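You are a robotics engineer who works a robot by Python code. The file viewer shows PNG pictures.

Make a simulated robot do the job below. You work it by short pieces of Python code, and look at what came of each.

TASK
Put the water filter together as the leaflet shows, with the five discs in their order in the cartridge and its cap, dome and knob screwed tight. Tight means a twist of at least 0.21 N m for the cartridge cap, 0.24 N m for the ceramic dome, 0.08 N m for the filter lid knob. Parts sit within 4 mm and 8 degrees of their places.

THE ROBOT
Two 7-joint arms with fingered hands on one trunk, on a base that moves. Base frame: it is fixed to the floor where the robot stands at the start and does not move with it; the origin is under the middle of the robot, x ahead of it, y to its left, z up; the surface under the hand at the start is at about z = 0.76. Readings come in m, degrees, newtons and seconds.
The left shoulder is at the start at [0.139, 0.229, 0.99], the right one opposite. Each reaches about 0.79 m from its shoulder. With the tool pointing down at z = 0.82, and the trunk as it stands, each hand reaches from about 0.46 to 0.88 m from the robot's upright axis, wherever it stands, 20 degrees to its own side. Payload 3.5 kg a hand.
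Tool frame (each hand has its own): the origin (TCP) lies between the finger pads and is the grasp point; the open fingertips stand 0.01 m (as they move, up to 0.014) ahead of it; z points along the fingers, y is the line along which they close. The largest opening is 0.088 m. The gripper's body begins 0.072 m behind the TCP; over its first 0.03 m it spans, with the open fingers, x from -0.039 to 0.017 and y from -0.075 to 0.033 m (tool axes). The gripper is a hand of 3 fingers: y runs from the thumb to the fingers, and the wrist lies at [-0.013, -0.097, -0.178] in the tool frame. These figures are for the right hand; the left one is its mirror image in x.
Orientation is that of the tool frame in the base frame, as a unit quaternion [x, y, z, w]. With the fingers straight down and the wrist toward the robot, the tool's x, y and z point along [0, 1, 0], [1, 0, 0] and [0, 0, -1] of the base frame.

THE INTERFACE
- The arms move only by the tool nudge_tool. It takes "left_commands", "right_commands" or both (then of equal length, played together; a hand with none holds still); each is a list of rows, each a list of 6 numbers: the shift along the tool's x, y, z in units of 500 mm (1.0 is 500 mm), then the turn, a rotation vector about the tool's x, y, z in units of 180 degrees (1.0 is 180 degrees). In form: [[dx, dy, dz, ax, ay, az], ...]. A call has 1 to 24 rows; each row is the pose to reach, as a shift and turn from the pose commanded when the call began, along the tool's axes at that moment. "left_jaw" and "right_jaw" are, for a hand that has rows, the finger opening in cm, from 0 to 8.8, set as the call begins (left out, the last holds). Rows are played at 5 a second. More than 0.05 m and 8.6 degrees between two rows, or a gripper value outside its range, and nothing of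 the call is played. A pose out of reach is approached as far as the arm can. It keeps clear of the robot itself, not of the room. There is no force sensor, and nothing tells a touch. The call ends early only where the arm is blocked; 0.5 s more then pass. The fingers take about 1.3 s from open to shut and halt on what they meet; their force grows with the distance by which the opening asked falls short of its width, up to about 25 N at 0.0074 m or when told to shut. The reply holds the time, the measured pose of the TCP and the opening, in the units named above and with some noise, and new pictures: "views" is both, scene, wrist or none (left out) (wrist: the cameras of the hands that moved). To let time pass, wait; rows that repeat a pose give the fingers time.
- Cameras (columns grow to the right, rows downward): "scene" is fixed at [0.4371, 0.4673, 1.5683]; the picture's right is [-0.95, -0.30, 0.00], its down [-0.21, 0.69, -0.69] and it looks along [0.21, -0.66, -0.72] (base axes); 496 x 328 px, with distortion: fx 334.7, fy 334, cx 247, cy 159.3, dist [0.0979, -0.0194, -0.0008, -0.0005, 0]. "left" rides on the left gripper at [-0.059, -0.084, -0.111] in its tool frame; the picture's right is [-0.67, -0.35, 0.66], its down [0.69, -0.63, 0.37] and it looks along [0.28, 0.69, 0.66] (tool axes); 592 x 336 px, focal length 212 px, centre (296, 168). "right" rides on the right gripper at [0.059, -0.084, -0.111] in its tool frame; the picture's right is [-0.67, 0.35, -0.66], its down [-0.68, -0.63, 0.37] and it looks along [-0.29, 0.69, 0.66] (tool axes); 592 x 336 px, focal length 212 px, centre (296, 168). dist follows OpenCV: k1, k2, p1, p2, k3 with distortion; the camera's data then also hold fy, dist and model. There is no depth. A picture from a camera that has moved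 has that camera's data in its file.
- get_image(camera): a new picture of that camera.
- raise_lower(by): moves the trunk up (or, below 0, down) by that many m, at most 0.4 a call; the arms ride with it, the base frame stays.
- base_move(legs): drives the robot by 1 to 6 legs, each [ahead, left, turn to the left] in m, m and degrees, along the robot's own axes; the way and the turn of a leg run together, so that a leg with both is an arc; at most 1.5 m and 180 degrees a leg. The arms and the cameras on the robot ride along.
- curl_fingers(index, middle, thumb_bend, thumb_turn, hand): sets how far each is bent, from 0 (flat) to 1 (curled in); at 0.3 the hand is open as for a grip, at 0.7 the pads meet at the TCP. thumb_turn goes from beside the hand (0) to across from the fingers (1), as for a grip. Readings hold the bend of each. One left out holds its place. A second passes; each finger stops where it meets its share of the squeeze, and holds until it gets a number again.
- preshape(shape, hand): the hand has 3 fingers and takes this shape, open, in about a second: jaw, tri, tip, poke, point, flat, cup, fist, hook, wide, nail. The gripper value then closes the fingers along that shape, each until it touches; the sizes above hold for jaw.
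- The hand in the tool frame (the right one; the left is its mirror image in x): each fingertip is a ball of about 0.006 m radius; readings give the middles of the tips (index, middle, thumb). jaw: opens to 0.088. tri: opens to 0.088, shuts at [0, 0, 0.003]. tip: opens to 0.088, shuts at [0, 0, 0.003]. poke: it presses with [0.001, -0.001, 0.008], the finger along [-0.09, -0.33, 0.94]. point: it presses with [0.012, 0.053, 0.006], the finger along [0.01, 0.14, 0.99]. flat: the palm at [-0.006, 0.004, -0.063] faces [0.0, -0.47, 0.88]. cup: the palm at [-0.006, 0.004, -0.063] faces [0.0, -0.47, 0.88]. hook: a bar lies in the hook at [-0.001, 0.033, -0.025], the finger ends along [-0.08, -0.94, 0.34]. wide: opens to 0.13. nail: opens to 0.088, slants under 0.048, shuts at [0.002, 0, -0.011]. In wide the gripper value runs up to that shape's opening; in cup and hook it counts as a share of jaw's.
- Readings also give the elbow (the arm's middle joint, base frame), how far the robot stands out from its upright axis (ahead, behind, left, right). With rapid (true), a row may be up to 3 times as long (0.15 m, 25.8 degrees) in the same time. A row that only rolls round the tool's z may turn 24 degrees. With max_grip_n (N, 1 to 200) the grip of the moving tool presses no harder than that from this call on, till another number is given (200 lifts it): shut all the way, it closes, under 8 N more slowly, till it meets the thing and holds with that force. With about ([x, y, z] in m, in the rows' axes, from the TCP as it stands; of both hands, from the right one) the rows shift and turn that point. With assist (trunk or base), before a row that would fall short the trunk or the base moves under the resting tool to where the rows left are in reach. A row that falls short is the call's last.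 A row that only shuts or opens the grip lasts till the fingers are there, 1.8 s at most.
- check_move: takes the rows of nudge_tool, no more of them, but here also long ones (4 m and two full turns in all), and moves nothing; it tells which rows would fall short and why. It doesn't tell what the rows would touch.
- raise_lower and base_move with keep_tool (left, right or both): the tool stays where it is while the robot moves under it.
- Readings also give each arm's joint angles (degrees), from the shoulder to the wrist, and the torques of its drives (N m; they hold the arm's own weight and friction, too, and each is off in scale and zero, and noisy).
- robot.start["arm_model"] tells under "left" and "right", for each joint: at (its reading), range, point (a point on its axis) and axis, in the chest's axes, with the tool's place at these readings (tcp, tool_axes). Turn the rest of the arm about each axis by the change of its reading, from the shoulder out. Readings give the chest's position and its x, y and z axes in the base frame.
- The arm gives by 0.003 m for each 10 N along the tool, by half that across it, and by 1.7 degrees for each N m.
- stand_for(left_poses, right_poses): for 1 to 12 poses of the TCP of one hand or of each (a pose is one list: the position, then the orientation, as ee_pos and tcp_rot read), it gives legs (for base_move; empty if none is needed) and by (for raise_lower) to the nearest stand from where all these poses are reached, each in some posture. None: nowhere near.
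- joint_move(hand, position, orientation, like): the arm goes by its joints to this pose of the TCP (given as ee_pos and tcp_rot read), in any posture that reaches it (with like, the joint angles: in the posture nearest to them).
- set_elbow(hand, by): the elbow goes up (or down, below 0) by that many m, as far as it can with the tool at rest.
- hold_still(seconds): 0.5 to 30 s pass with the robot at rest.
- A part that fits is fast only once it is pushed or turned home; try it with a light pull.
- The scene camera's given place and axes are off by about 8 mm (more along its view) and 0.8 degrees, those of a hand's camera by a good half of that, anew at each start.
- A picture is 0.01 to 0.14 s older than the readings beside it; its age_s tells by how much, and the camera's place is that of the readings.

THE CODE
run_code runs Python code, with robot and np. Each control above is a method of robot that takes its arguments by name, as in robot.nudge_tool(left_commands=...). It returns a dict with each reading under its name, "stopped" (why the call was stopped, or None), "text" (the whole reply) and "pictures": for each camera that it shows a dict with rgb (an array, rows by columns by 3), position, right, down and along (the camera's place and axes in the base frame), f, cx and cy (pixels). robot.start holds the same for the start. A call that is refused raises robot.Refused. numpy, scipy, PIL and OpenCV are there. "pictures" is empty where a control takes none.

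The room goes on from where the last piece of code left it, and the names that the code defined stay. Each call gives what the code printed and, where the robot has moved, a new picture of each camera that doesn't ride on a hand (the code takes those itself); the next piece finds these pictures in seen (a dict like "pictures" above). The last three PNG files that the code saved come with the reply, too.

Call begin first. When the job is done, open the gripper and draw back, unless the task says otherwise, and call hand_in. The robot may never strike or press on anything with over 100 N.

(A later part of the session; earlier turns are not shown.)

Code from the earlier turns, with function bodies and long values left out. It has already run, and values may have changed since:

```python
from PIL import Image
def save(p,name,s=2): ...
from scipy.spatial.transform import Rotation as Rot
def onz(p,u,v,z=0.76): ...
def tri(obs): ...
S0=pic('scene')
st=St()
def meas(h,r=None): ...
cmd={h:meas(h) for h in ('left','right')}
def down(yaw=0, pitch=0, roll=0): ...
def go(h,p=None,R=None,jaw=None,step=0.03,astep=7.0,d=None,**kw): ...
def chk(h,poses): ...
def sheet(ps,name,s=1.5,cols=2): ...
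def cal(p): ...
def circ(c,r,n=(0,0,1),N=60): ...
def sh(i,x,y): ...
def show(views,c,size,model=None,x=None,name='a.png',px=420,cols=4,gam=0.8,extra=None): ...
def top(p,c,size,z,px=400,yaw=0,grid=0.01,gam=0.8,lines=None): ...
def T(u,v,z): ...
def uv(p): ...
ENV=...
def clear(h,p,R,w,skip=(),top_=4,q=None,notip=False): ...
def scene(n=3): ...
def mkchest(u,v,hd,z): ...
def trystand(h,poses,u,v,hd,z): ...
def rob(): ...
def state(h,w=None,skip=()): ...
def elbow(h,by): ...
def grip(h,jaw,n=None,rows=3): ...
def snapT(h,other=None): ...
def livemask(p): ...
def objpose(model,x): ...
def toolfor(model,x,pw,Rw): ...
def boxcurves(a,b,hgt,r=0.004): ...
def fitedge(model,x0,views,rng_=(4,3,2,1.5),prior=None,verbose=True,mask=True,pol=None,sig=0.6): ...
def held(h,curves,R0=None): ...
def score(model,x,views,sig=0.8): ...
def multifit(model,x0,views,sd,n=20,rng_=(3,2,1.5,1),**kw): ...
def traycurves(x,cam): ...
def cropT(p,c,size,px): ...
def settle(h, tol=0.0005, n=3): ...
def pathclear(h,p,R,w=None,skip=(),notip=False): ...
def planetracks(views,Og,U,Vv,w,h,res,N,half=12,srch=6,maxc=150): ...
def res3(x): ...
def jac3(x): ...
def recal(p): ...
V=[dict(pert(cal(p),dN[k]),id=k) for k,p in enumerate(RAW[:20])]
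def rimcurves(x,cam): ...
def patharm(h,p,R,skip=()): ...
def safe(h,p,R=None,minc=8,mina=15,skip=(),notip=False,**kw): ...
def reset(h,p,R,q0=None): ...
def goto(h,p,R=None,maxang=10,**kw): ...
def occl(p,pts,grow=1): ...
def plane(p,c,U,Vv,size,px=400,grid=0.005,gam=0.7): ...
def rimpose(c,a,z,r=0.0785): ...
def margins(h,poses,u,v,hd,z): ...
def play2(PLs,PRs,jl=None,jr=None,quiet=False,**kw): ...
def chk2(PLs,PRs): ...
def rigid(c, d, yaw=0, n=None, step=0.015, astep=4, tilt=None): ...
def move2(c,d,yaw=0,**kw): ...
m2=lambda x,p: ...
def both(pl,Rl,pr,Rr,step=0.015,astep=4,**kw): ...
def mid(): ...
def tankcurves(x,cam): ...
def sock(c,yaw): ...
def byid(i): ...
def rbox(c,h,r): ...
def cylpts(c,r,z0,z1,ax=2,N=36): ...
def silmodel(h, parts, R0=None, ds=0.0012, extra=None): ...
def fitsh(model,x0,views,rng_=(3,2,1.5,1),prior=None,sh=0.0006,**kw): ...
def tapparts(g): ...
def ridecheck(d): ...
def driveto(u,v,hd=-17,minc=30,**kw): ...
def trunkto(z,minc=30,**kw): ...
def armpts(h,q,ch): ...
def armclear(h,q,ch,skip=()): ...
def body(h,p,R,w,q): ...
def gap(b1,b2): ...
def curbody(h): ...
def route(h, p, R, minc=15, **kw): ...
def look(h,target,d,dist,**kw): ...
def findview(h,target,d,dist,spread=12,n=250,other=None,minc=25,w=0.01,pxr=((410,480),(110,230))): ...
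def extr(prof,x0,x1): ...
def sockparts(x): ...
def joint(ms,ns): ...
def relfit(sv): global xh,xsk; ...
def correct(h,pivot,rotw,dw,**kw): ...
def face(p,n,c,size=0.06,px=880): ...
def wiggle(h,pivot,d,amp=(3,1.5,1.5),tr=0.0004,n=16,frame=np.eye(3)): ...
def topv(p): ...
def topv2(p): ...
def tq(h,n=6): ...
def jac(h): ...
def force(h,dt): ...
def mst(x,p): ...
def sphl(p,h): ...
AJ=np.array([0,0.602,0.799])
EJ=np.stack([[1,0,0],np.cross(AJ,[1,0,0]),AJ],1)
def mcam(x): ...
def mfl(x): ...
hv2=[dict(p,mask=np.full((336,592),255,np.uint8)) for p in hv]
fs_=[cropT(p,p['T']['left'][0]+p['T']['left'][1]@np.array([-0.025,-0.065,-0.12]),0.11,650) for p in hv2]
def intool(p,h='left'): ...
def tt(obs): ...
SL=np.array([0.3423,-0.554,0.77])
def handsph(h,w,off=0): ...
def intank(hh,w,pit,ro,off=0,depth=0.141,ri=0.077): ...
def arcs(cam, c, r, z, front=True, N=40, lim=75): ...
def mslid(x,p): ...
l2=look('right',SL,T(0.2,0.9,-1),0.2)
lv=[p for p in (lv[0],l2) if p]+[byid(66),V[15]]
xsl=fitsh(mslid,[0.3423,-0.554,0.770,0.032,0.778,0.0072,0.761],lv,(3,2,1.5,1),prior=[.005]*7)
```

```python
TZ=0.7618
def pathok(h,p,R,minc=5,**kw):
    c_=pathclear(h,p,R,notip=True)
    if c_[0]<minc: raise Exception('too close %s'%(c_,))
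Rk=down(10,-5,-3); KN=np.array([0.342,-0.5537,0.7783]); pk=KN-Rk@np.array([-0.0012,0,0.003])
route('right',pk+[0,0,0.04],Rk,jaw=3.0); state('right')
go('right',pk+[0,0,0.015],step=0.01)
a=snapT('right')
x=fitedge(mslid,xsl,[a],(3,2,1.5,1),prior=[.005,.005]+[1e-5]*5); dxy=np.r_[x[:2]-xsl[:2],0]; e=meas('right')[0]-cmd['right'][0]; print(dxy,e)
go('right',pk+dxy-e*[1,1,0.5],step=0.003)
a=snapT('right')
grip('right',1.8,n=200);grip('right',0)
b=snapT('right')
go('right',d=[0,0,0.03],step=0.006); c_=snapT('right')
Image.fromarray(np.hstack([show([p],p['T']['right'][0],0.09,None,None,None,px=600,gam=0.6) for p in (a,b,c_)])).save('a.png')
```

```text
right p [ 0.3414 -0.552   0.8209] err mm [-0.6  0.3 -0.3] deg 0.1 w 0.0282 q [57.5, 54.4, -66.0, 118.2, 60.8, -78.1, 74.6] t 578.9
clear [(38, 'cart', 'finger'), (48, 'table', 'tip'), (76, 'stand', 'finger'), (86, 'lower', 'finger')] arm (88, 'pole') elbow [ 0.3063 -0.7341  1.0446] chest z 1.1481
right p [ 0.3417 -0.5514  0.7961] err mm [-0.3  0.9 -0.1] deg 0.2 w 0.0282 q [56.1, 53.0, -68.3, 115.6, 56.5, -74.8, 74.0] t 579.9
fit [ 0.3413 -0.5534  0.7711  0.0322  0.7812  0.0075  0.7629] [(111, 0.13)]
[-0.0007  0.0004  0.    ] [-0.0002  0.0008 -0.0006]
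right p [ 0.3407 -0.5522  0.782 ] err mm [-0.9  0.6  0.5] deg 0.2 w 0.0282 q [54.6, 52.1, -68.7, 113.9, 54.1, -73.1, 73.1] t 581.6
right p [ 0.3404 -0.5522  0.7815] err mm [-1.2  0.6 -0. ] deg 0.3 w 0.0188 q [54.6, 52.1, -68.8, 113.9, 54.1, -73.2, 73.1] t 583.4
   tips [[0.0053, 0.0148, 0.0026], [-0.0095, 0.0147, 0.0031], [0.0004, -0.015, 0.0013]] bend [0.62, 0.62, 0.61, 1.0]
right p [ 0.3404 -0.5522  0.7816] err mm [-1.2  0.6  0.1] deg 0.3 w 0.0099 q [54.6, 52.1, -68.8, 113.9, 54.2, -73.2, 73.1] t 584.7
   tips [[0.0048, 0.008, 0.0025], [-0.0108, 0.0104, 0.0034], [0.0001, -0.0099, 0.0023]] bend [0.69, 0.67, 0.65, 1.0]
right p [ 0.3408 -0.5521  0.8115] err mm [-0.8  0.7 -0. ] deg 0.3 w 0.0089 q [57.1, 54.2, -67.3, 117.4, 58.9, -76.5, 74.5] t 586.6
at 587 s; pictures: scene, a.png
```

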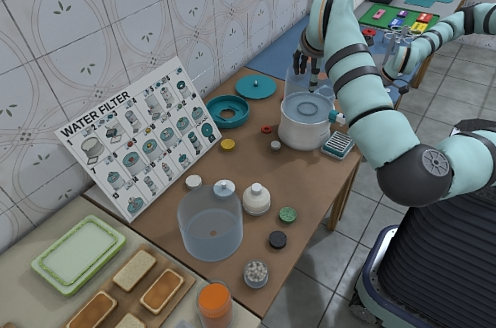

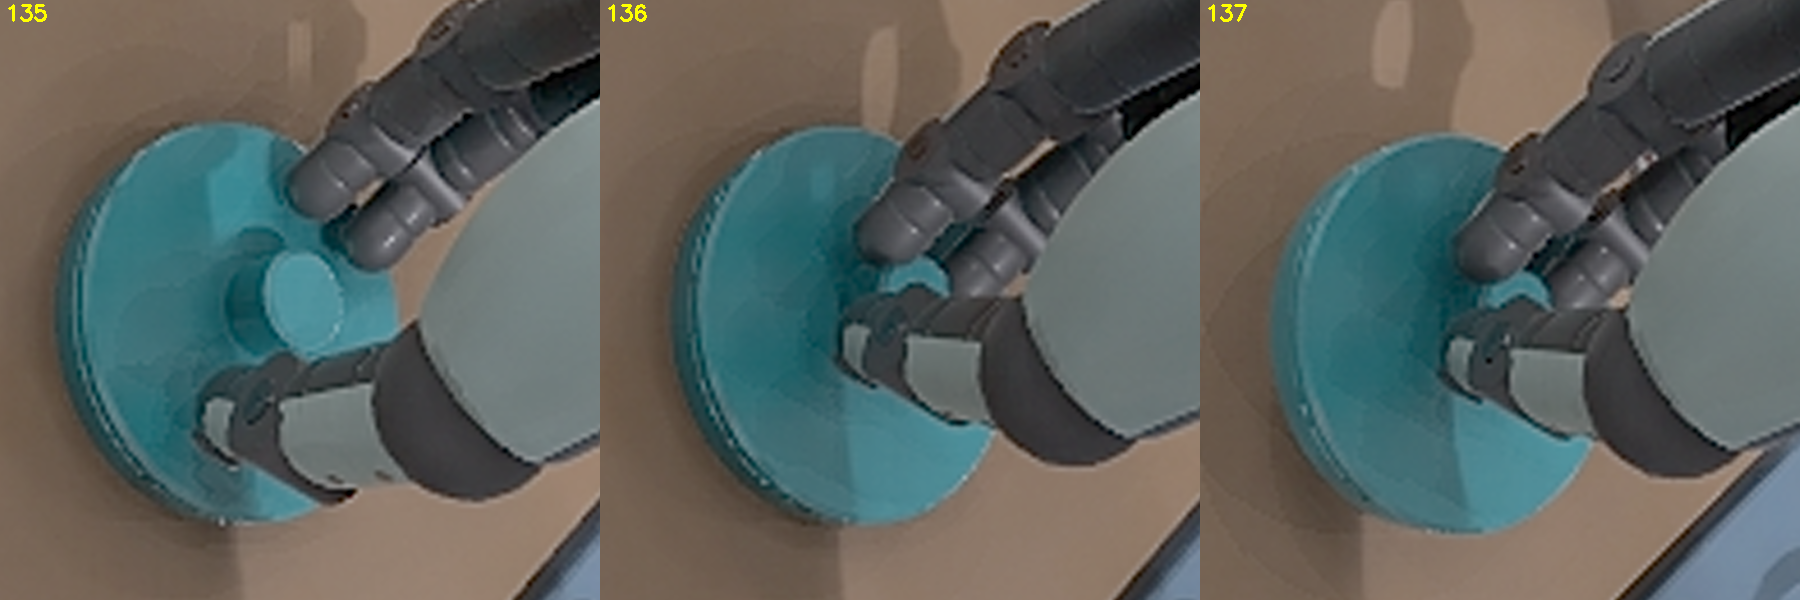

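```python
print(tri([(cal(S0),645/3,888/3),sh(11,517,965)]))
oj=tri([(cal(S0),645/3,888/3),sh(11,517,965)])[0]
ENV['orange']=('cyl',oj[:2],0.045,TZ,0.90); ENV['boxes']=('cyl',T(0.58,0.72,0)[:2],0.2,TZ,0.9)
route('right',cmd['right'][0]+[0,0,0.27],Rk,step=0.025)
route('left',T(0.5,0.0,1.12),down(-60),jaw=1.0)
driveto(0.03,0.25)
BX=np.array([0.5362,0.1155,0.785])
route('right',BX+[0,0,0.10],Rk,step=0.025); state('right')
a=snapT('right')
b=look('left',BX,T(0.7,-0.7,-0.7),0.26)
show([p for p in (a,b) if p],BX+[0,0,0.01],0.12,px=800,gam=0.7)
```

```text
(array([0.5932, 0.2233, 0.8643]), array([0.0007, 0.0007]))
right p [ 0.3413 -0.553   1.0827] err mm [-0.3 -0.2  1.2] deg 0.3 w 0.0005 q [91.7, 67.1, -56.5, 122.3, 109.9, -97.0, 78.8] t 589.8
left p [ 0.4767 -0.1456  1.1208] err mm [-1.5  0.6  0.8] deg 0.4 w 0.0148 q [63.5, 93.8, -30.9, 108.7, 134.1, -82.9, 17.4] t 590.9
None [0.0961, 0.2238, -16.9] [0.511, 0.249, 0.587, 0.496]
robot [  0.026   0.242 -16.9  ]
right p [0.5383 0.1153 0.8852] err mm [ 2.1 -0.2  0.2] deg 0.2 w 0.0005 q [79.7, 33.6, -74.2, 110.3, 73.2, -92.8, 95.2] t 598.7
clear [(47, 'orange', 'finger'), (52, 'upper', 'finger'), (114, 'table', 'tip'), (162, 'dome', 'tip')] arm (187, 'lower') elbow [ 0.3879 -0.061   1.0911] chest z 1.1478
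view [0.3986 0.4067 0.8065] [ 10.  60. -41. 135.  27. -61. 134.] clear 27 gap 121
left p [0.4982 0.272  0.8053] err mm [-1.9 -0.4 -1.2] deg 0.2 w 0.0099 q [8.2, 59.1, -39.4, 135.3, 26.6, -61.2, 132.3] t 602.3
at 603 s; pictures: scene, a.png
```

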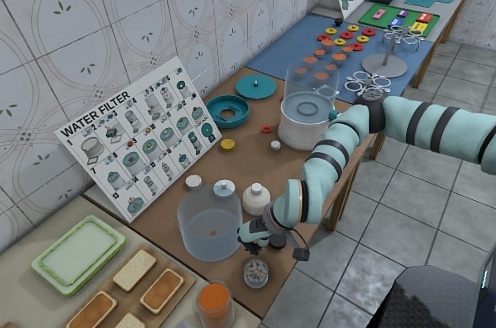

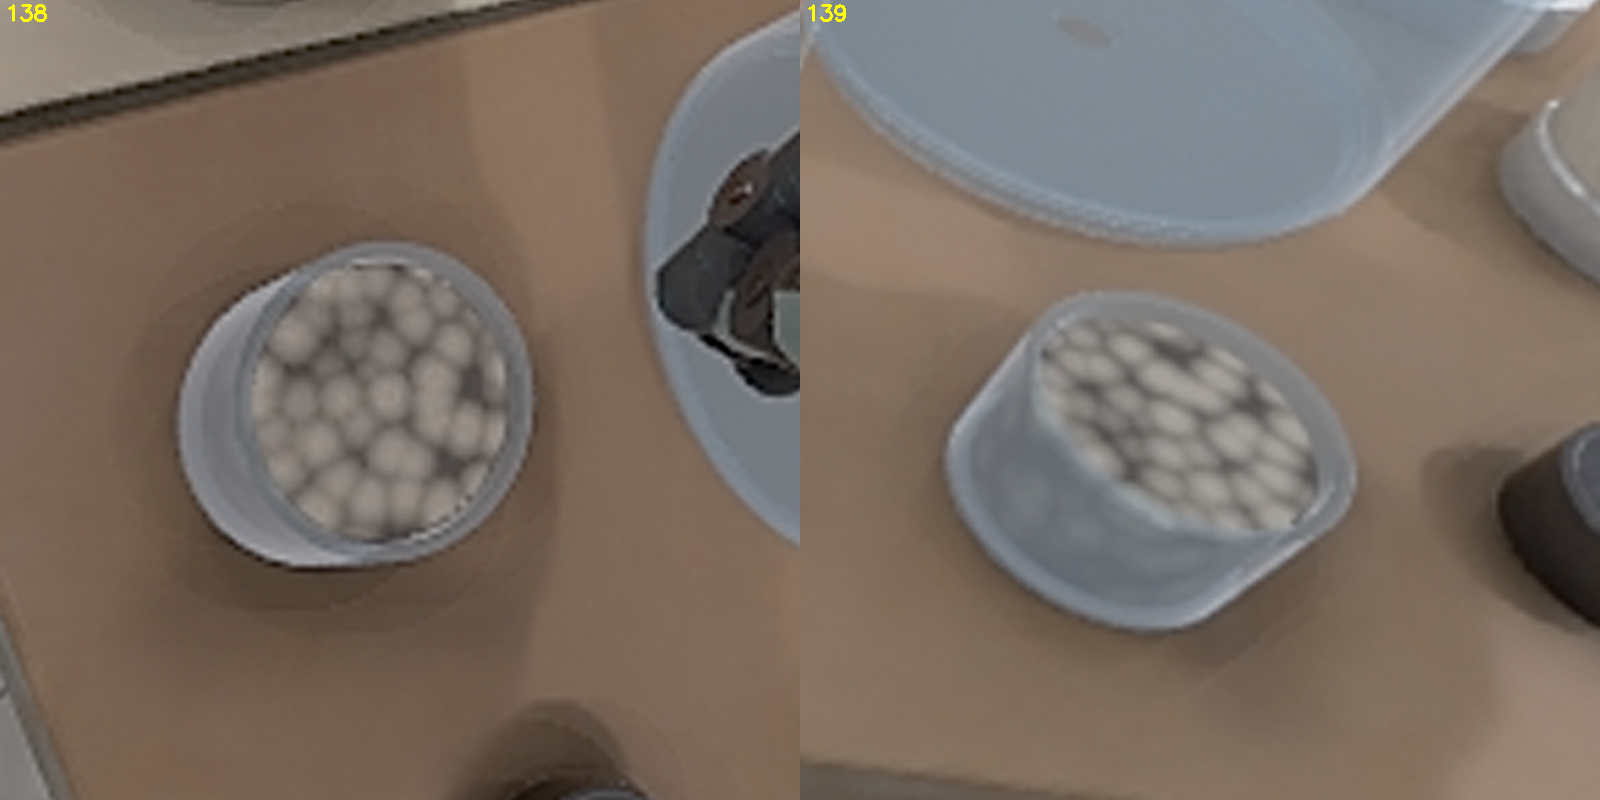

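```python
import inspect
print(st.r['text'][:1500] if 'text' in st.r else st.r.keys())
r=grip('right',5.0)
print(r['text'][:1500] if isinstance(r,dict) else r)
s=scene()
save(s,'scene.png',2)
```

```text
time_s: 602.8
left_ee_pos: [0.4983, 0.2718, 0.8053]
left_tcp_rot: [0.571, 0.722, -0.325, 0.216]
left_grip_width: 0.0099
left_shape: jaw
left_bend: [0.66, 0.66, 0.66, 1.0]
left_fingertips: [[-0.0051, 0.011, 0.0033], [0.0091, 0.0115, 0.0024], [-0.0006, -0.0121, 0.0032]]
left_joint angles: [8.2, 59.1, -39.4, 135.2, 26.7, -61.2, 132.3]
left_joint torques: [5.65, 9.29, 2.49, 5.45, -0.3, 0.28, 0.0]
left_elbow: [0.3263, 0.6665, 0.9713]
right_ee_pos: [0.5382, 0.1153, 0.8853]
right_tcp_rot: [0.64, 0.767, -0.049, -0.008]
right_grip_width: 0.0005
right_shape: jaw
right_bend: [0.72, 0.72, 0.72, 1.0]
right_fingertips: [[0.0053, -0.0001, 0.0015], [-0.0098, 0.0003, 0.0015], [-0.002, 0.0011, -0.0002]]
right_joint angles: [79.7, 33.6, -74.2, 110.2, 73.3, -92.8, 95.1]
right_joint torques: [13.08, 3.2, 6.01, 1.15, -0.26, -0.06, 0.0]
right_elbow: [0.3529, -0.1698, 1.0879]
trunk travel left (down, up): [-0.224, 0.23]
robot x, y, heading: [0.096, 0.2237, -16.9]
stands out: [0.496, 0.249, 0.56, 0.356]
chest position: [0.1141, 0.224, 1.1465]
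chest axes: [[0.9456, -0.2922, -0.1433], [0.2951, 0.9555, -0.0009], [0.1372, -0.0414, 0.9897]]
right p [0.5382 0.1153 0.8853] err mm [ 2.  -0.2  0.3] deg 0.2 w 0.0482 q [79.7, 33.6, -74.2, 110.2, 73.3, -92.8, 95.1] t 604.5
   tips [[0.0053, 0.0302, 0.003], [-0.0087, 0.031, 0.0035], [-0.0004, -0.0309, 0.0033]] bend [0.48, 0.47, 0.48, 1.0]
None
at 605 s; pictures: scene, scene.png
```

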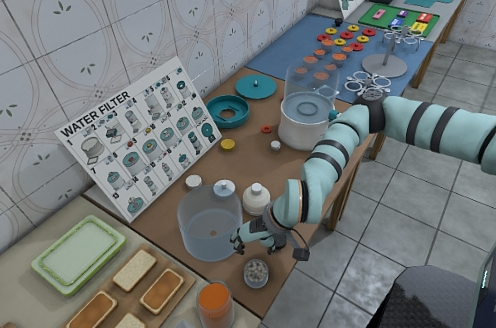

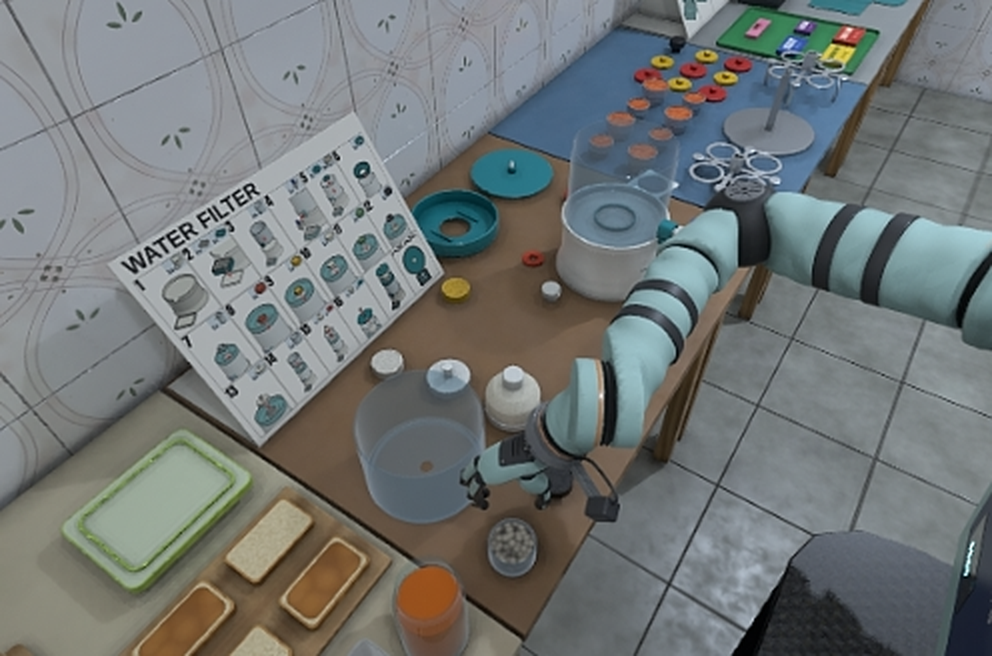

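```python
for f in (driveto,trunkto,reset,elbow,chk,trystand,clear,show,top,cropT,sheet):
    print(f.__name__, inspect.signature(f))
print(ENV)
print(cmd['left'],cmd['right'])
safe('right',cmd['right'][0]+np.array([0,0,0.17]))
safe('left',cmd['left'][0]+np.array([0,0,0.22]))
state('left');state('right')
```

```text
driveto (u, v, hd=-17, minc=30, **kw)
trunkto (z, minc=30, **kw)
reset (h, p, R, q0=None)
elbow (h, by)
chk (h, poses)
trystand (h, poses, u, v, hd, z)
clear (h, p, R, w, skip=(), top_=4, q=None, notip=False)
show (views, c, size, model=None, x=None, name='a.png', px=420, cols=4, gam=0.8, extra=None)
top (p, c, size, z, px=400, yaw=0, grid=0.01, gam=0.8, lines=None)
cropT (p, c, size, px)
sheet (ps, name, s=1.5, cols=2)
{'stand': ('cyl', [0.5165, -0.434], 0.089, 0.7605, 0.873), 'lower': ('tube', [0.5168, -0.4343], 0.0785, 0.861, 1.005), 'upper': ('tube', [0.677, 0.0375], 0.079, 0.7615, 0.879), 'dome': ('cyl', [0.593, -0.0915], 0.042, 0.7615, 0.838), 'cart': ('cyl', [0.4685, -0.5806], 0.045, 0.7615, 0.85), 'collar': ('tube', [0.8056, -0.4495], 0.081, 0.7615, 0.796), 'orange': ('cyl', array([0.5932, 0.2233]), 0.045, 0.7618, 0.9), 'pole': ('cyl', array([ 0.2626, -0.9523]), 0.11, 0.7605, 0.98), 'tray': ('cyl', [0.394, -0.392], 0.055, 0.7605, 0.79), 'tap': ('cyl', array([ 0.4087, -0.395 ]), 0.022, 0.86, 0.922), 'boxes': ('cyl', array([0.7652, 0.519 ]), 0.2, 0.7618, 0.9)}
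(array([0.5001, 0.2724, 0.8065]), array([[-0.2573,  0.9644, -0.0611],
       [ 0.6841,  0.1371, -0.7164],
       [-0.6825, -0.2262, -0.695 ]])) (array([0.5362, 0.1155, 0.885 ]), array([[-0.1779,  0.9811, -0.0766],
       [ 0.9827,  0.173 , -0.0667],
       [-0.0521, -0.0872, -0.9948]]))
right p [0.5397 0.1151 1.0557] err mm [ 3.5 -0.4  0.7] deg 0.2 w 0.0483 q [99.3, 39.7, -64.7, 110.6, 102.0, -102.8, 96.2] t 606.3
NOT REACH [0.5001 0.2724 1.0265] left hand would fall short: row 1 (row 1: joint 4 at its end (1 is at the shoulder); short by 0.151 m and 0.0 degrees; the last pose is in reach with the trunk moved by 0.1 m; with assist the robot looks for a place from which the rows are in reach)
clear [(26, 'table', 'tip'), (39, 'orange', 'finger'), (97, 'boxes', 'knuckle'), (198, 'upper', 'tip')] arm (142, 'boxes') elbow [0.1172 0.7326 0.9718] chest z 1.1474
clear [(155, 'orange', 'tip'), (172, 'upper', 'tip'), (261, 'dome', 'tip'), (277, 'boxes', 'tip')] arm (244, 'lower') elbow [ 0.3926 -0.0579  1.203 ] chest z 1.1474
at 606 s; pictures: scene
```

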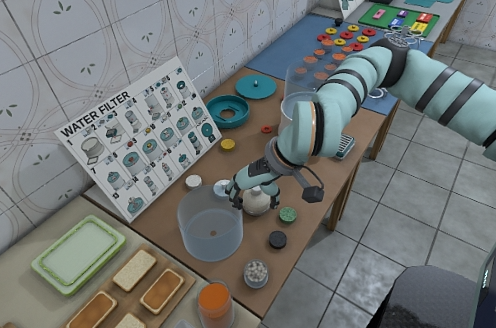

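```python
trunkto(1.30)
state('left');state('right')
s=scene(); save(s,'scene.png',2)
a=snapT('right'); save(a,'r.png',2)
```

```text
Traceback (most recent call last):
  File "code106", line 2, in <module>
    trunkto(1.30)
    ~~~~~~~^^^^^^
  File "code77", line 14, in trunkto
    if min(min(x[1][0],x[2][0]) for x in c_)<minc: raise Exception('ride too close %s'%c_)
                                                   ^^^^^^^^^^^^^^^^^^^^^^^^^^^^^^^^^^^^^^^
Exception: ride too close [('left', (26, 'table', 'tip'), (142, 'boxes')), ('right', (155, 'orange', 'tip'), (244, 'lower'))]
at 606 s; pictures: none, as the robot has not moved
```

```python
trunkto(1.30,minc=20)
state('left');state('right')
s=scene(); save(s,'scene.png',2)
a=snapT('right'); save(a,'r.png',2)
```

```text
None [0.0777, 0.235, 1.3028] [[0.9553, -0.2951, -0.0193], [0.2951, 0.9555, -0.0008], [0.0187, -0.0049, 0.9998]] [-0.377, 0.078]
left p [0.5006 0.2708 0.9578] err mm [0.1 0.  0. ] deg 0.0 w 0.0099 q [-3.3, 38.8, -24.0, 127.0, 40.3, -67.1, 105.1] t 609.7
right p [0.5381 0.1145 1.2064] err mm [ 0.1  0.  -0. ] deg 0.1 w 0.0483 q [101.4, 39.5, -77.9, 102.9, 100.2, -85.2, 85.7] t 609.7
clear [(66, 'orange', 'tip'), (126, 'boxes', 'finger'), (179, 'table', 'tip'), (210, 'upper', 'tip')] arm (227, 'boxes') elbow [0.0503 0.6654 1.0591] chest z 1.3028
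clear [(300, 'orange', 'tip'), (320, 'upper', 'tip'), (380, 'boxes', 'tip'), (391, 'dome', 'tip')] arm (424, 'lower') elbow [ 0.3497 -0.0537  1.4071] chest z 1.3028
at 610 s; pictures: scene, scene.png, r.png
```

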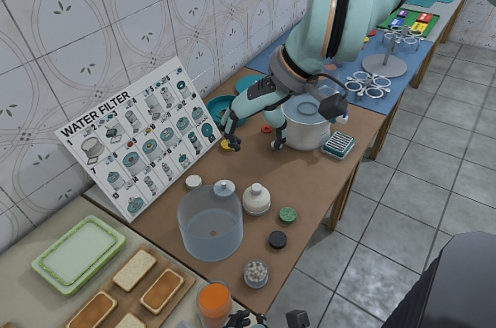

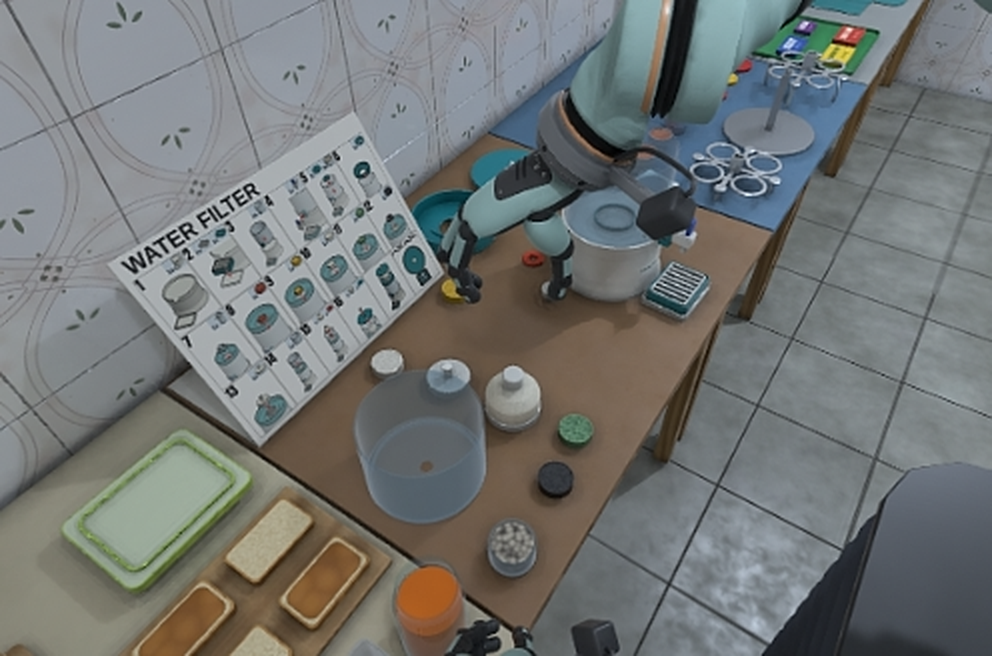

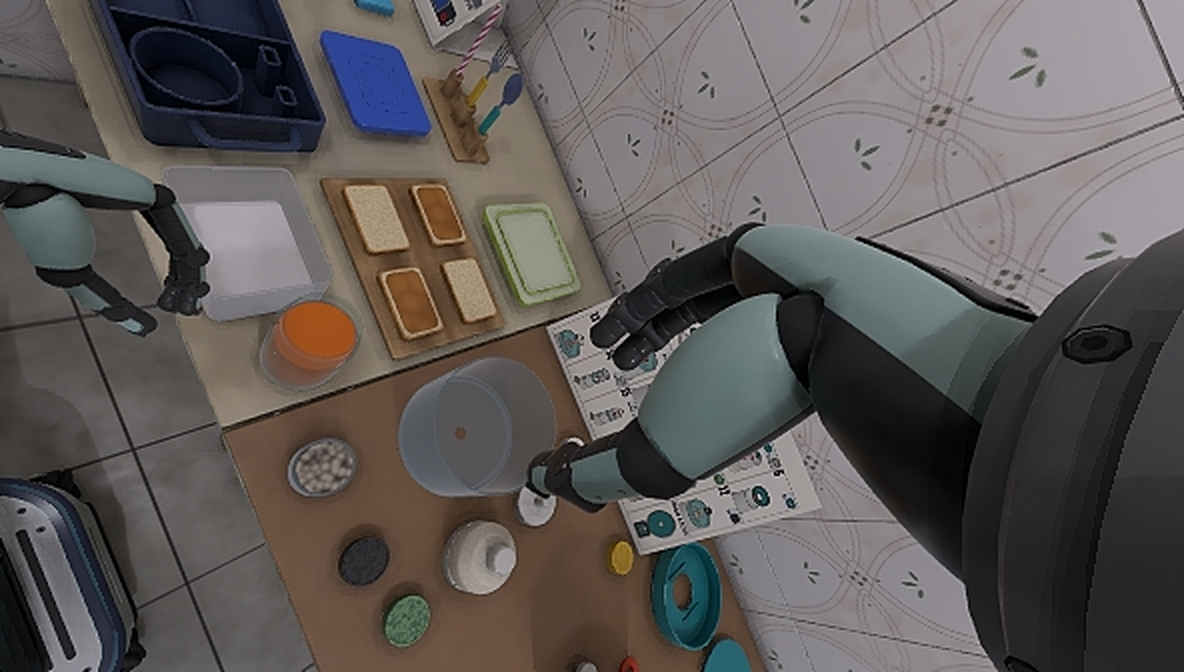

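```python
route('right',np.array([0.42,-0.22,1.16]),down(-45,0,0),jaw=8.0)
state('right')
a=snapT('right'); save(a,'r.png',2.5)
s=scene(); save(s,'scene.png',2)
```

```text
right p [ 0.417  -0.2179  1.1615] err mm [-3.   2.1  1.5] deg 0.3 w 0.0808 q [89.1, 90.5, -87.8, 126.9, 87.9, -87.9, 116.2] t 613.7
clear [(183, 'lower', 'tip'), (259, 'tap', 'tip'), (297, 'stand', 'tip'), (356, 'dome', 'tip')] arm (390, 'lower') elbow [ 0.1754 -0.2556  1.4024] chest z 1.3031
Traceback (most recent call last):
  File "code108", line 4, in <module>
    a=snapT('right'); save(a,'r.png',2.5)
                      ~~~~^^^^^^^^^^^^^^^
  File "code1", line 7, in save
    im=Image.fromarray(p['rgb']); im=im.resize((im.width*s,im.height*s),Image.LANCZOS); im.save(name)
                                     ~~~~~~~~~^^^^^^^^^^^^^^^^^^^^^^^^^^^^^^^^^^^^^^^^
TypeError: 'float' object cannot be interpreted as an integer
at 614 s; pictures: scene
```

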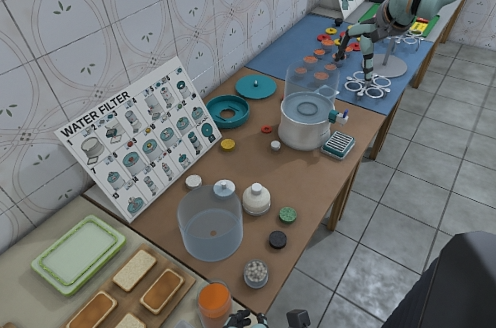

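```python
save(a,'r.png',2)
s=scene(); save(s,'scene.png',3)
```

```text
at 614 s; pictures: r.png, scene.png
```

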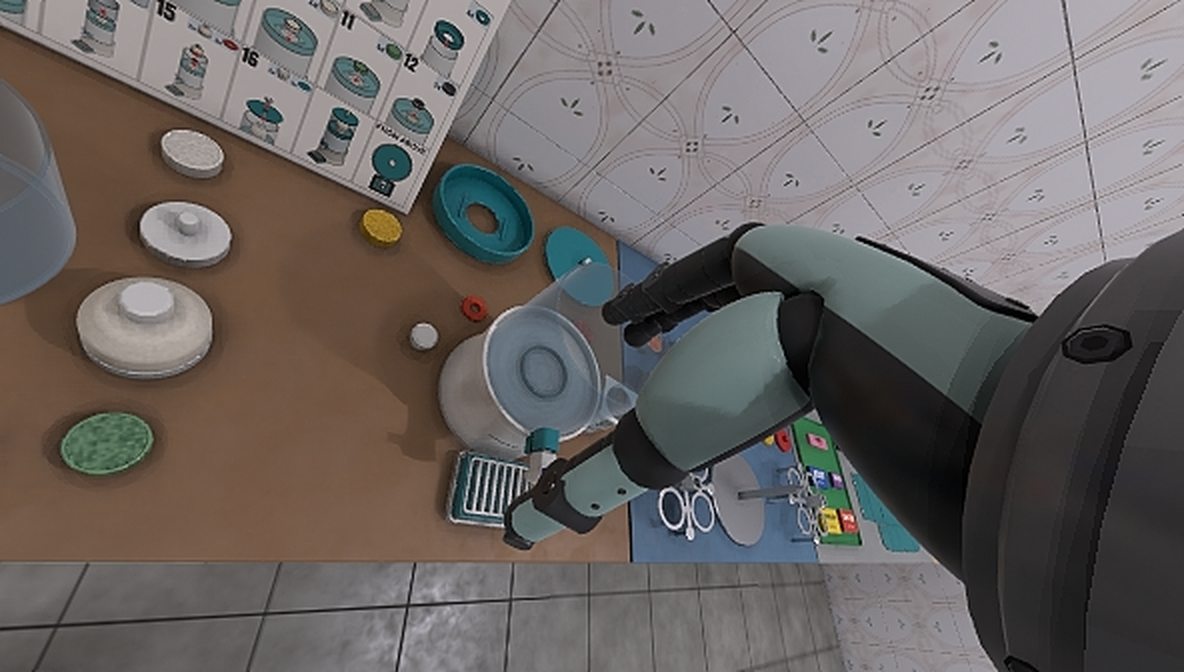

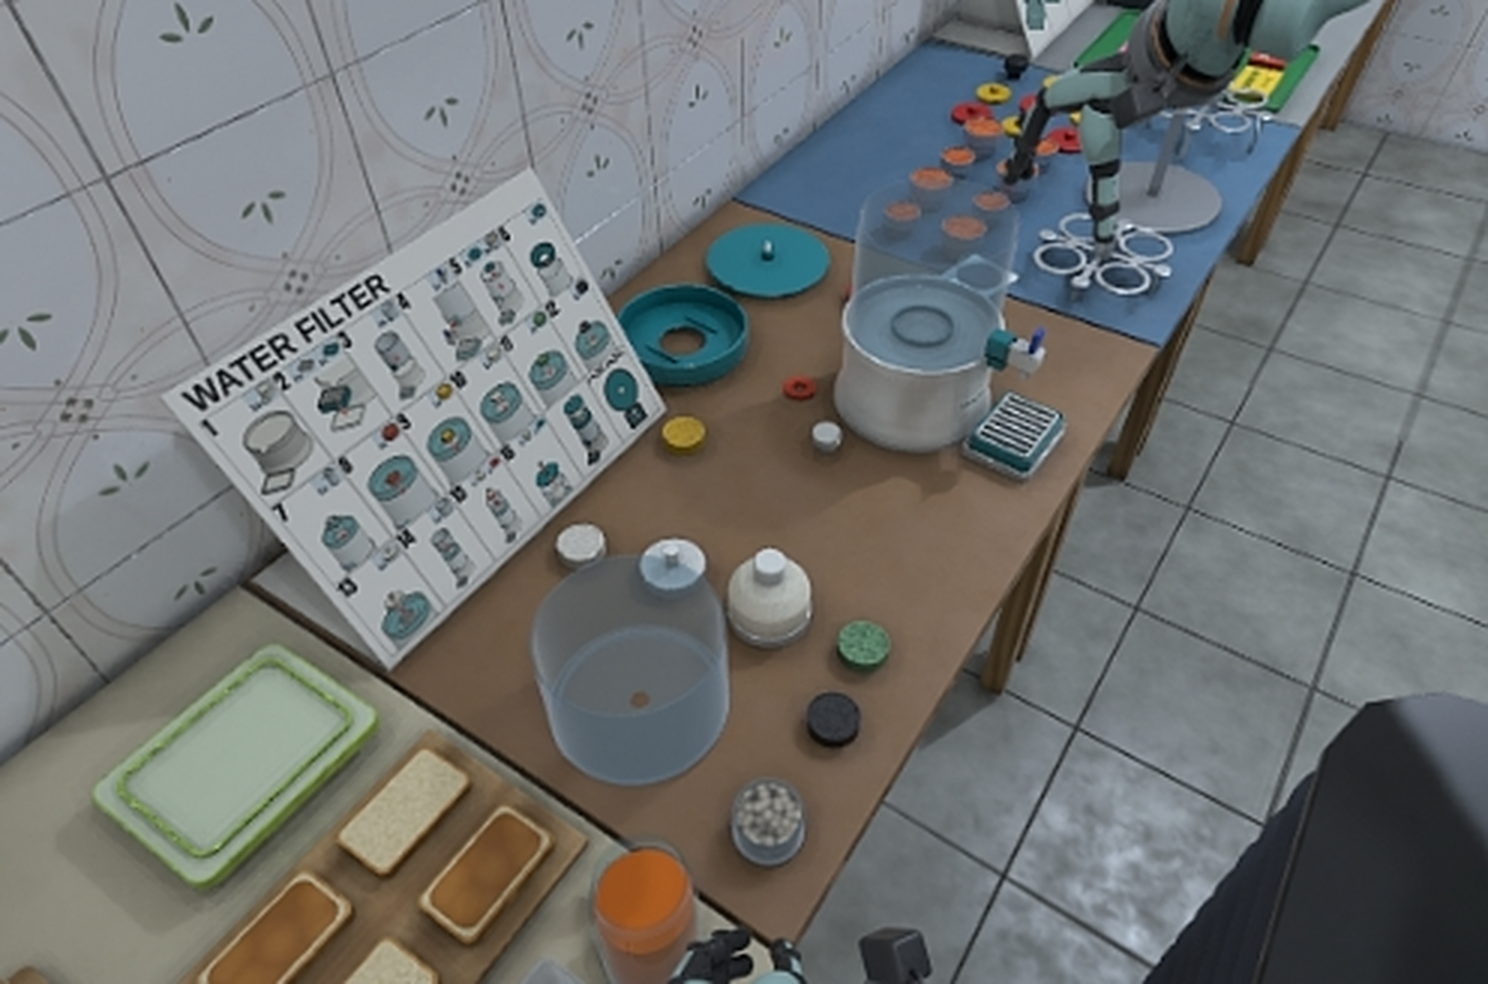

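```python
route('right',T(0.36,-0.42,1.12),down(-45,0,0))
state('right')
a=snapT('right'); save(a,'r.png',2)
route('right',T(0.33,-0.36,1.05),down(-45,30,0))
state('right')
b=snapT('right'); save(b,'r2.png',2)
```

```text
right p [ 0.2146 -0.5037  1.1221] err mm [-6.9  3.2  2.1] deg 0.6 w 0.0808 q [75.8, 120.7, -103.5, 94.3, 107.2, -34.8, 27.6] t 617.1
clear [(227, 'lower', 'tip'), (266, 'tap', 'tip'), (308, 'stand', 'tip'), (317, 'cart', 'tip')] arm (415, 'lower') elbow [ 0.0198 -0.2764  1.412 ] chest z 1.302
right p [ 0.2062 -0.437   1.0502] err mm [-4.1  3.8  0.2] deg 0.6 w 0.0809 q [93.9, 124.9, -148.0, 116.9, -31.0, -44.4, 157.0] t 619.0
clear [(204, 'lower', 'tip'), (213, 'tap', 'tip'), (258, 'table', 'tip'), (268, 'stand', 'tip')] arm (401, 'tap') elbow [-0.0141 -0.2761  1.3856] chest z 1.3047
at 620 s; pictures: scene, r.png, r2.png
```

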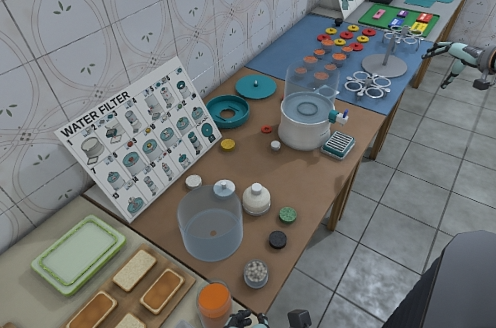

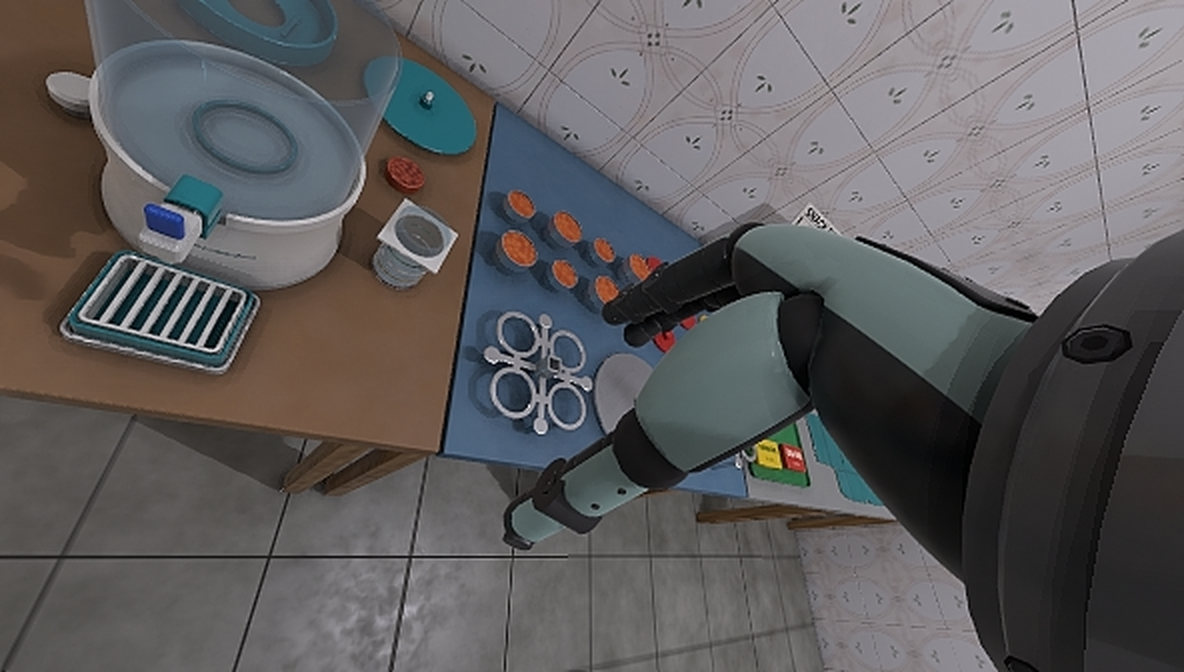

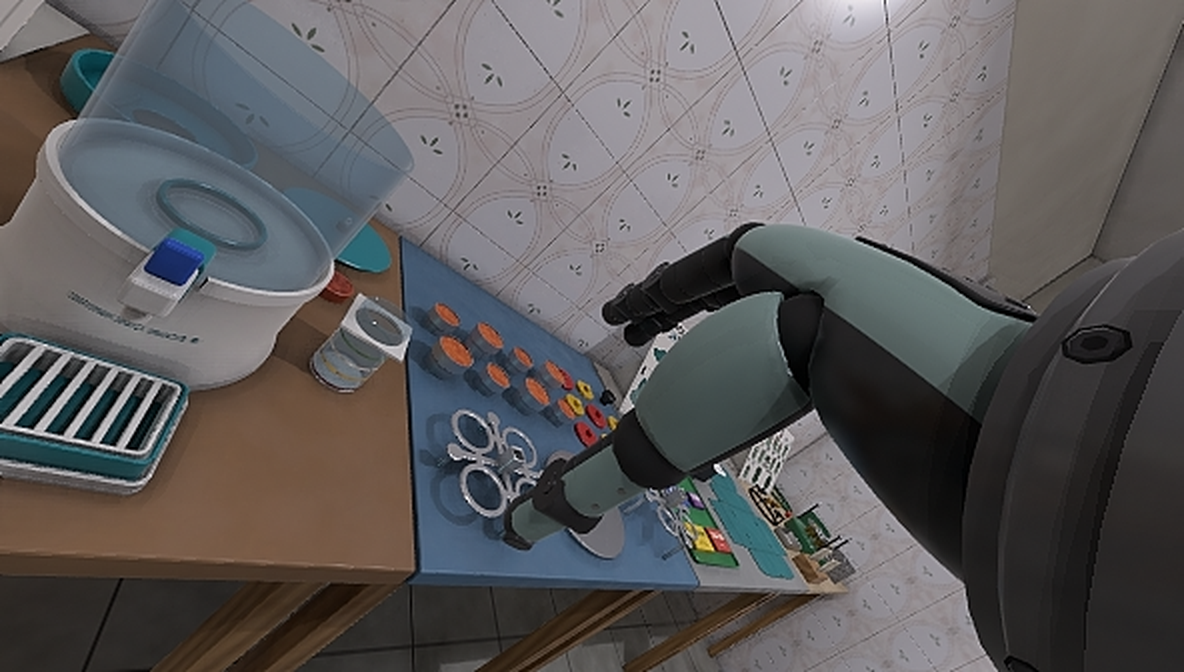

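```python
ps=[]
route('right',T(0.28,-0.36,1.05),down(-45,-35,0))
state('right')
a=snapT('right'); save(a,'r.png',2)
route('right',T(0.22,-0.36,1.0),down(30,-10,0))
state('right')
b=snapT('right'); save(b,'r2.png',2)
```

```text
right p [ 0.1591 -0.422   1.0513] err mm [-3.4  4.1  1.3] deg 0.6 w 0.0809 q [20.0, 112.4, -56.7, 89.8, 134.1, -63.9, 28.1] t 621.9
clear [(218, 'tap', 'finger'), (229, 'lower', 'finger'), (254, 'table', 'tip'), (273, 'stand', 'finger')] arm (365, 'lower') elbow [ 0.0644 -0.2797  1.4055] chest z 1.304
NO ROUTE every row is in reach
clear [(219, 'tap', 'finger'), (229, 'lower', 'finger'), (254, 'table', 'tip'), (273, 'stand', 'finger')] arm (367, 'lower') elbow [ 0.0615 -0.2779  1.4023] chest z 1.3048
at 623 s; pictures: scene, r.png, r2.png
```

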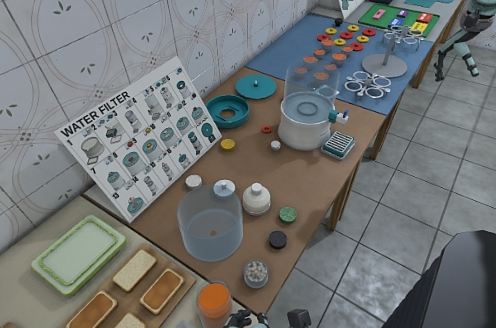

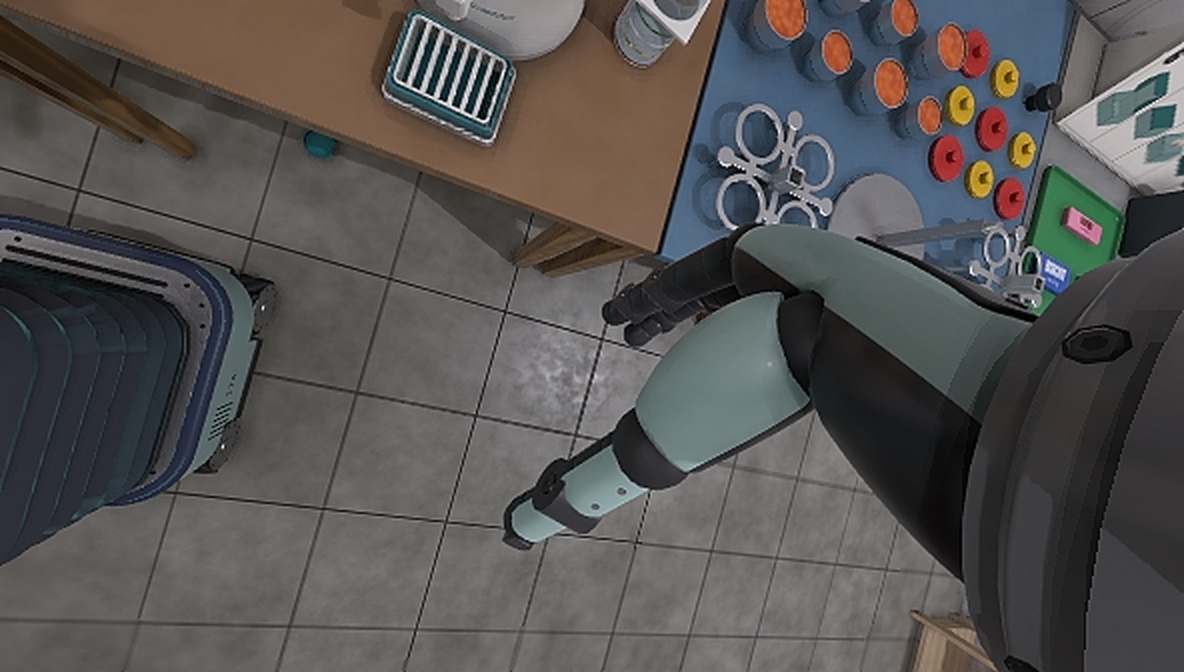

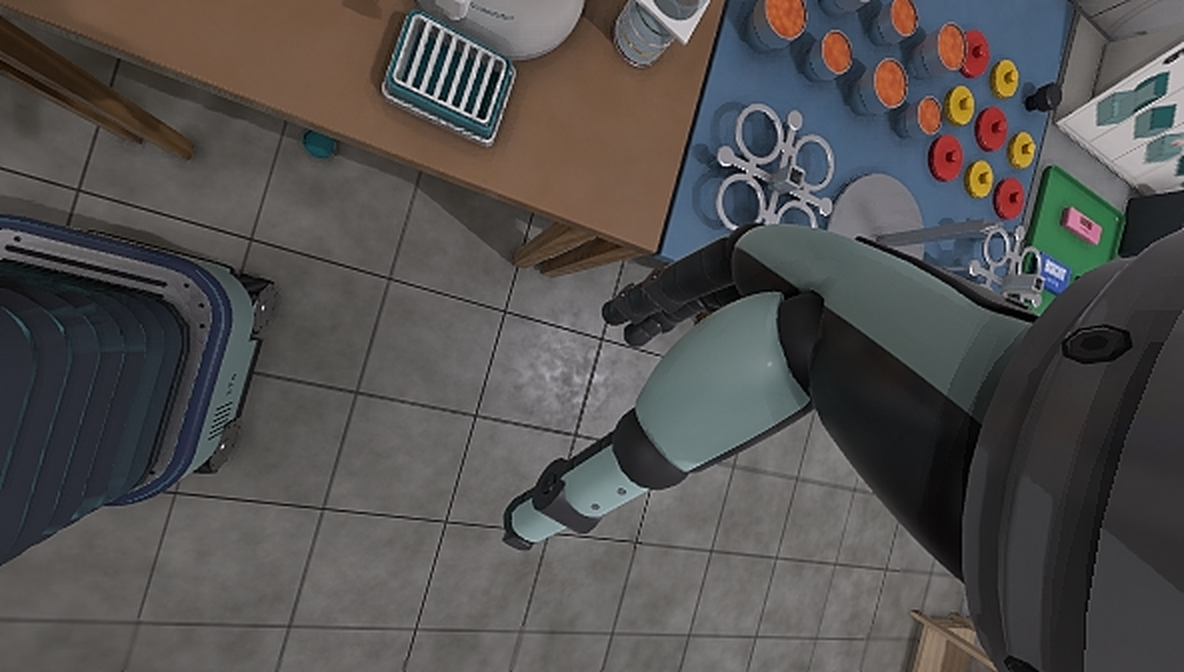

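```python
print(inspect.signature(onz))
P=onz(a,(321/2,145/2),0.005); print(P,uv(P))
for px in [(190,157),(517,264),(548,274),(140,140),(272,290),(235,450)]:
    Q=onz(a,(px[0]/2,px[1]/2),0.0); print(px,Q.round(3),np.round(uv(Q),3))
from scipy.spatial.transform import Rotation as Rot
for yaw in (-17,20,60):
  for pit in (0,20,40,60):
    q=Rot.from_matrix(down(yaw,pit,0)).as_quat()
    r=robot.stand_for(right_poses=[[P[0],P[1],0.012]+list(q)])
    print(yaw,pit,r['text'][:400] if isinstance(r,dict) else r)
```

```text
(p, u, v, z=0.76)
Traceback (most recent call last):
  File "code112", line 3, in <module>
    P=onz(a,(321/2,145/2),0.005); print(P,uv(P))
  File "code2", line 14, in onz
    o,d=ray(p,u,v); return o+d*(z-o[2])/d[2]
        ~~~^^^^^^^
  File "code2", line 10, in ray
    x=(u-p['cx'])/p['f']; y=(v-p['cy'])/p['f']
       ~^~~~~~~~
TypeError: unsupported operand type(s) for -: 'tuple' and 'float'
at 623 s; pictures: none, as the robot has not moved
```

```python
P=onz(a,321/2,145/2,0.005); print(P,uv(P))
for px in [(190,157),(517,264),(548,274),(140,140),(272,290),(235,450)]:
    Q=onz(a,px[0]/2,px[1]/2,0.0); print(px,Q.round(3),np.round(uv(Q),3))
from scipy.spatial.transform import Rotation as Rot
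for yaw in (-17,20,60):
  for pit in (0,20,40,60):
    q=Rot.from_matrix(down(yaw,pit,0)).as_quat()
    try:
        r=robot.stand_for(right_poses=[[float(P[0]),float(P[1]),0.012]+[float(x) for x in q]])
        print(yaw,pit,r['text'][:400] if isinstance(r,dict) else r)
    except Exception as e: print(yaw,pit,'EXC',e)
```

```text
[ 0.5752 -0.1199  0.005 ] [0.5851 0.0535 0.005 ]
(190, 157) [0.525 0.133 0.   ] [0.464 0.281 0.   ]
(517, 264) [ 0.302 -0.577  0.   ] [ 0.457 -0.463  0.   ]
(548, 274) [ 0.275 -0.664  0.   ] [ 0.457 -0.555  0.   ]
(140, 140) [0.553 0.216 0.   ] [0.466 0.368 0.   ]
(272, 290) [0.234 0.001 0.   ] [0.224 0.069 0.   ]
(235, 450) [-0.138  0.097  0.   ] [-0.16   0.053  0.   ]
-17 0 legs: None
by: None
-17 20 legs: None
by: None
-17 40 legs: None
by: None
-17 60 legs: None
by: None
20 0 legs: None
by: None
20 20 legs: None
by: None
20 40 legs: None
by: None
20 60 legs: None
by: None
60 0 legs: None
by: None
60 20 legs: None
by: None
60 40 legs: None
by: None
60 60 legs: None
by: None
at 623 s; pictures: scene
```

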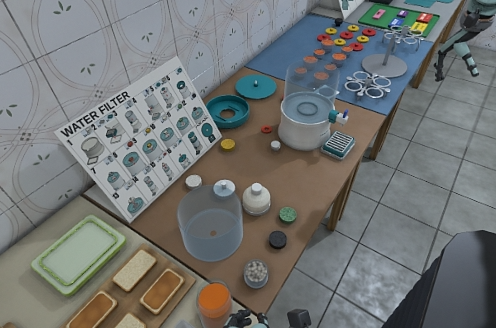

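```python
print(robot.start['text'][:3000])
print(robot.start['arm_model']['right'])
```

```text
time_s: 0.0
left_ee_pos: [0.4601, -0.0845, 1.1317]
left_tcp_rot: [0.707, 0.707, 0.001, 0.0]
left_grip_width: 0.0875
left_shape: jaw
left_bend: [0.3, 0.3, 0.3, 0.97]
left_fingertips: [[-0.0051, 0.0495, 0.0021], [0.0094, 0.0501, 0.0031], [-0.0007, -0.0496, 0.0007]]
left_joint angles: [169.9, 34.7, -90.0, 78.6, -105.3, 111.6, -138.6]
left_joint torques: [11.61, 7.75, 2.1, -5.23, -0.46, -0.28, 0.03]
left_elbow: [0.3008, 0.2049, 1.2453]
right_ee_pos: [0.3768, -0.4162, 1.1317]
right_tcp_rot: [0.707, 0.707, 0.0, -0.001]
right_grip_width: 0.0878
right_shape: jaw
right_bend: [0.3, 0.3, 0.3, 0.97]
right_fingertips: [[0.0052, 0.0482, 0.0014], [-0.0095, 0.0502, 0.0036], [-0.0002, -0.0503, 0.0011]]
right_joint angles: [79.4, 143.7, -22.4, 101.1, 164.2, -102.3, 42.0]
right_joint torques: [0.19, 4.6, 3.56, -3.14, 0.0, 0.19, 0.05]
right_elbow: [0.046, -0.456, 1.1425]
trunk travel left (down, up): [-0.069, 0.386]
robot x, y, heading: [-0.0004, 0.0018, -0.0]
stands out: [0.524, 0.245, 0.284, 0.528]
chest position: [0.0884, -0.002, 0.971]
chest axes: [[0.9237, 0.0006, -0.3832], [0.0, 1.0, 0.0017], [0.3832, -0.0015, 0.9237]]
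{'at': [79.37, 143.72, -22.38, 101.09, 164.24, -102.27, 42.01], 'range': [[-66.0, 170.0], [-23.0, 147.0], [-147.0, 147.0], [2.0, 144.0], [-164.0, 164.0], [-164.0, 164.0], [-172.0, 172.0]], 'point': [[0.0361, -0.1714, 0.0005], [0.0556, -0.234, 0.0161], [0.0026, -0.3003, 0.047], [-0.1075, -0.4541, 0.1445], [-0.0692, -0.4585, 0.2323], [0.0421, -0.4241, 0.3879], [0.0896, -0.4242, 0.3602]], 'axis': [[-0.0017, -0.9549, 0.297], [-0.1813, -0.2918, -0.9391], [-0.5867, -0.7343, 0.3414], [-0.6608, 0.6778, 0.3224], [0.5723, 0.1771, 0.8007], [0.7227, -0.6441, 0.2506], [0.864, -0.0029, -0.5035]], 'slides': [False, False, False, False, False, False, False], 'tcp': [0.2002, -0.412, 0.2614], 'tool_axes': [[0.0019, 1.0, -0.0025], [0.9221, -0.0008, 0.3871], [0.3871, -0.0031, -0.9221]]}
at 623 s; pictures: none, as the robot has not moved
```

```python
import time
t0=time.time()
res={}
for z in (0.4,0.3,0.2,0.15,0.1,0.05,0.02):
    ok=[]
    for pit in (-30,0,20,40):
        q=Rot.from_matrix(down(0,pit,0)).as_quat()
        r=robot.stand_for(right_poses=[[0.3,-0.1,z]+[float(x) for x in q]])
        ok.append((pit,r.get('legs'),r.get('by')))
    print(z,ok)
print(time.time()-t0)
```

```text
0.4 [(-30, [], -0.3), (0, [], -0.3), (20, [], -0.3), (40, [], -0.3)]
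0.3 [(-30, [[0.075, 0.0, 0.0]], -0.3), (0, [], -0.3), (20, [], -0.3), (40, None, None)]
0.2 [(-30, None, None), (0, None, None), (20, None, None), (40, None, None)]
0.15 [(-30, None, None), (0, None, None), (20, None, None), (40, None, None)]
0.1 [(-30, None, None), (0, None, None), (20, None, None), (40, None, None)]
0.05 [(-30, None, None), (0, None, None), (20, None, None), (40, None, None)]
0.02 [(-30, None, None), (0, None, None), (20, None, None), (40, None, None)]
4.5270774364471436
at 623 s; pictures: scene
```

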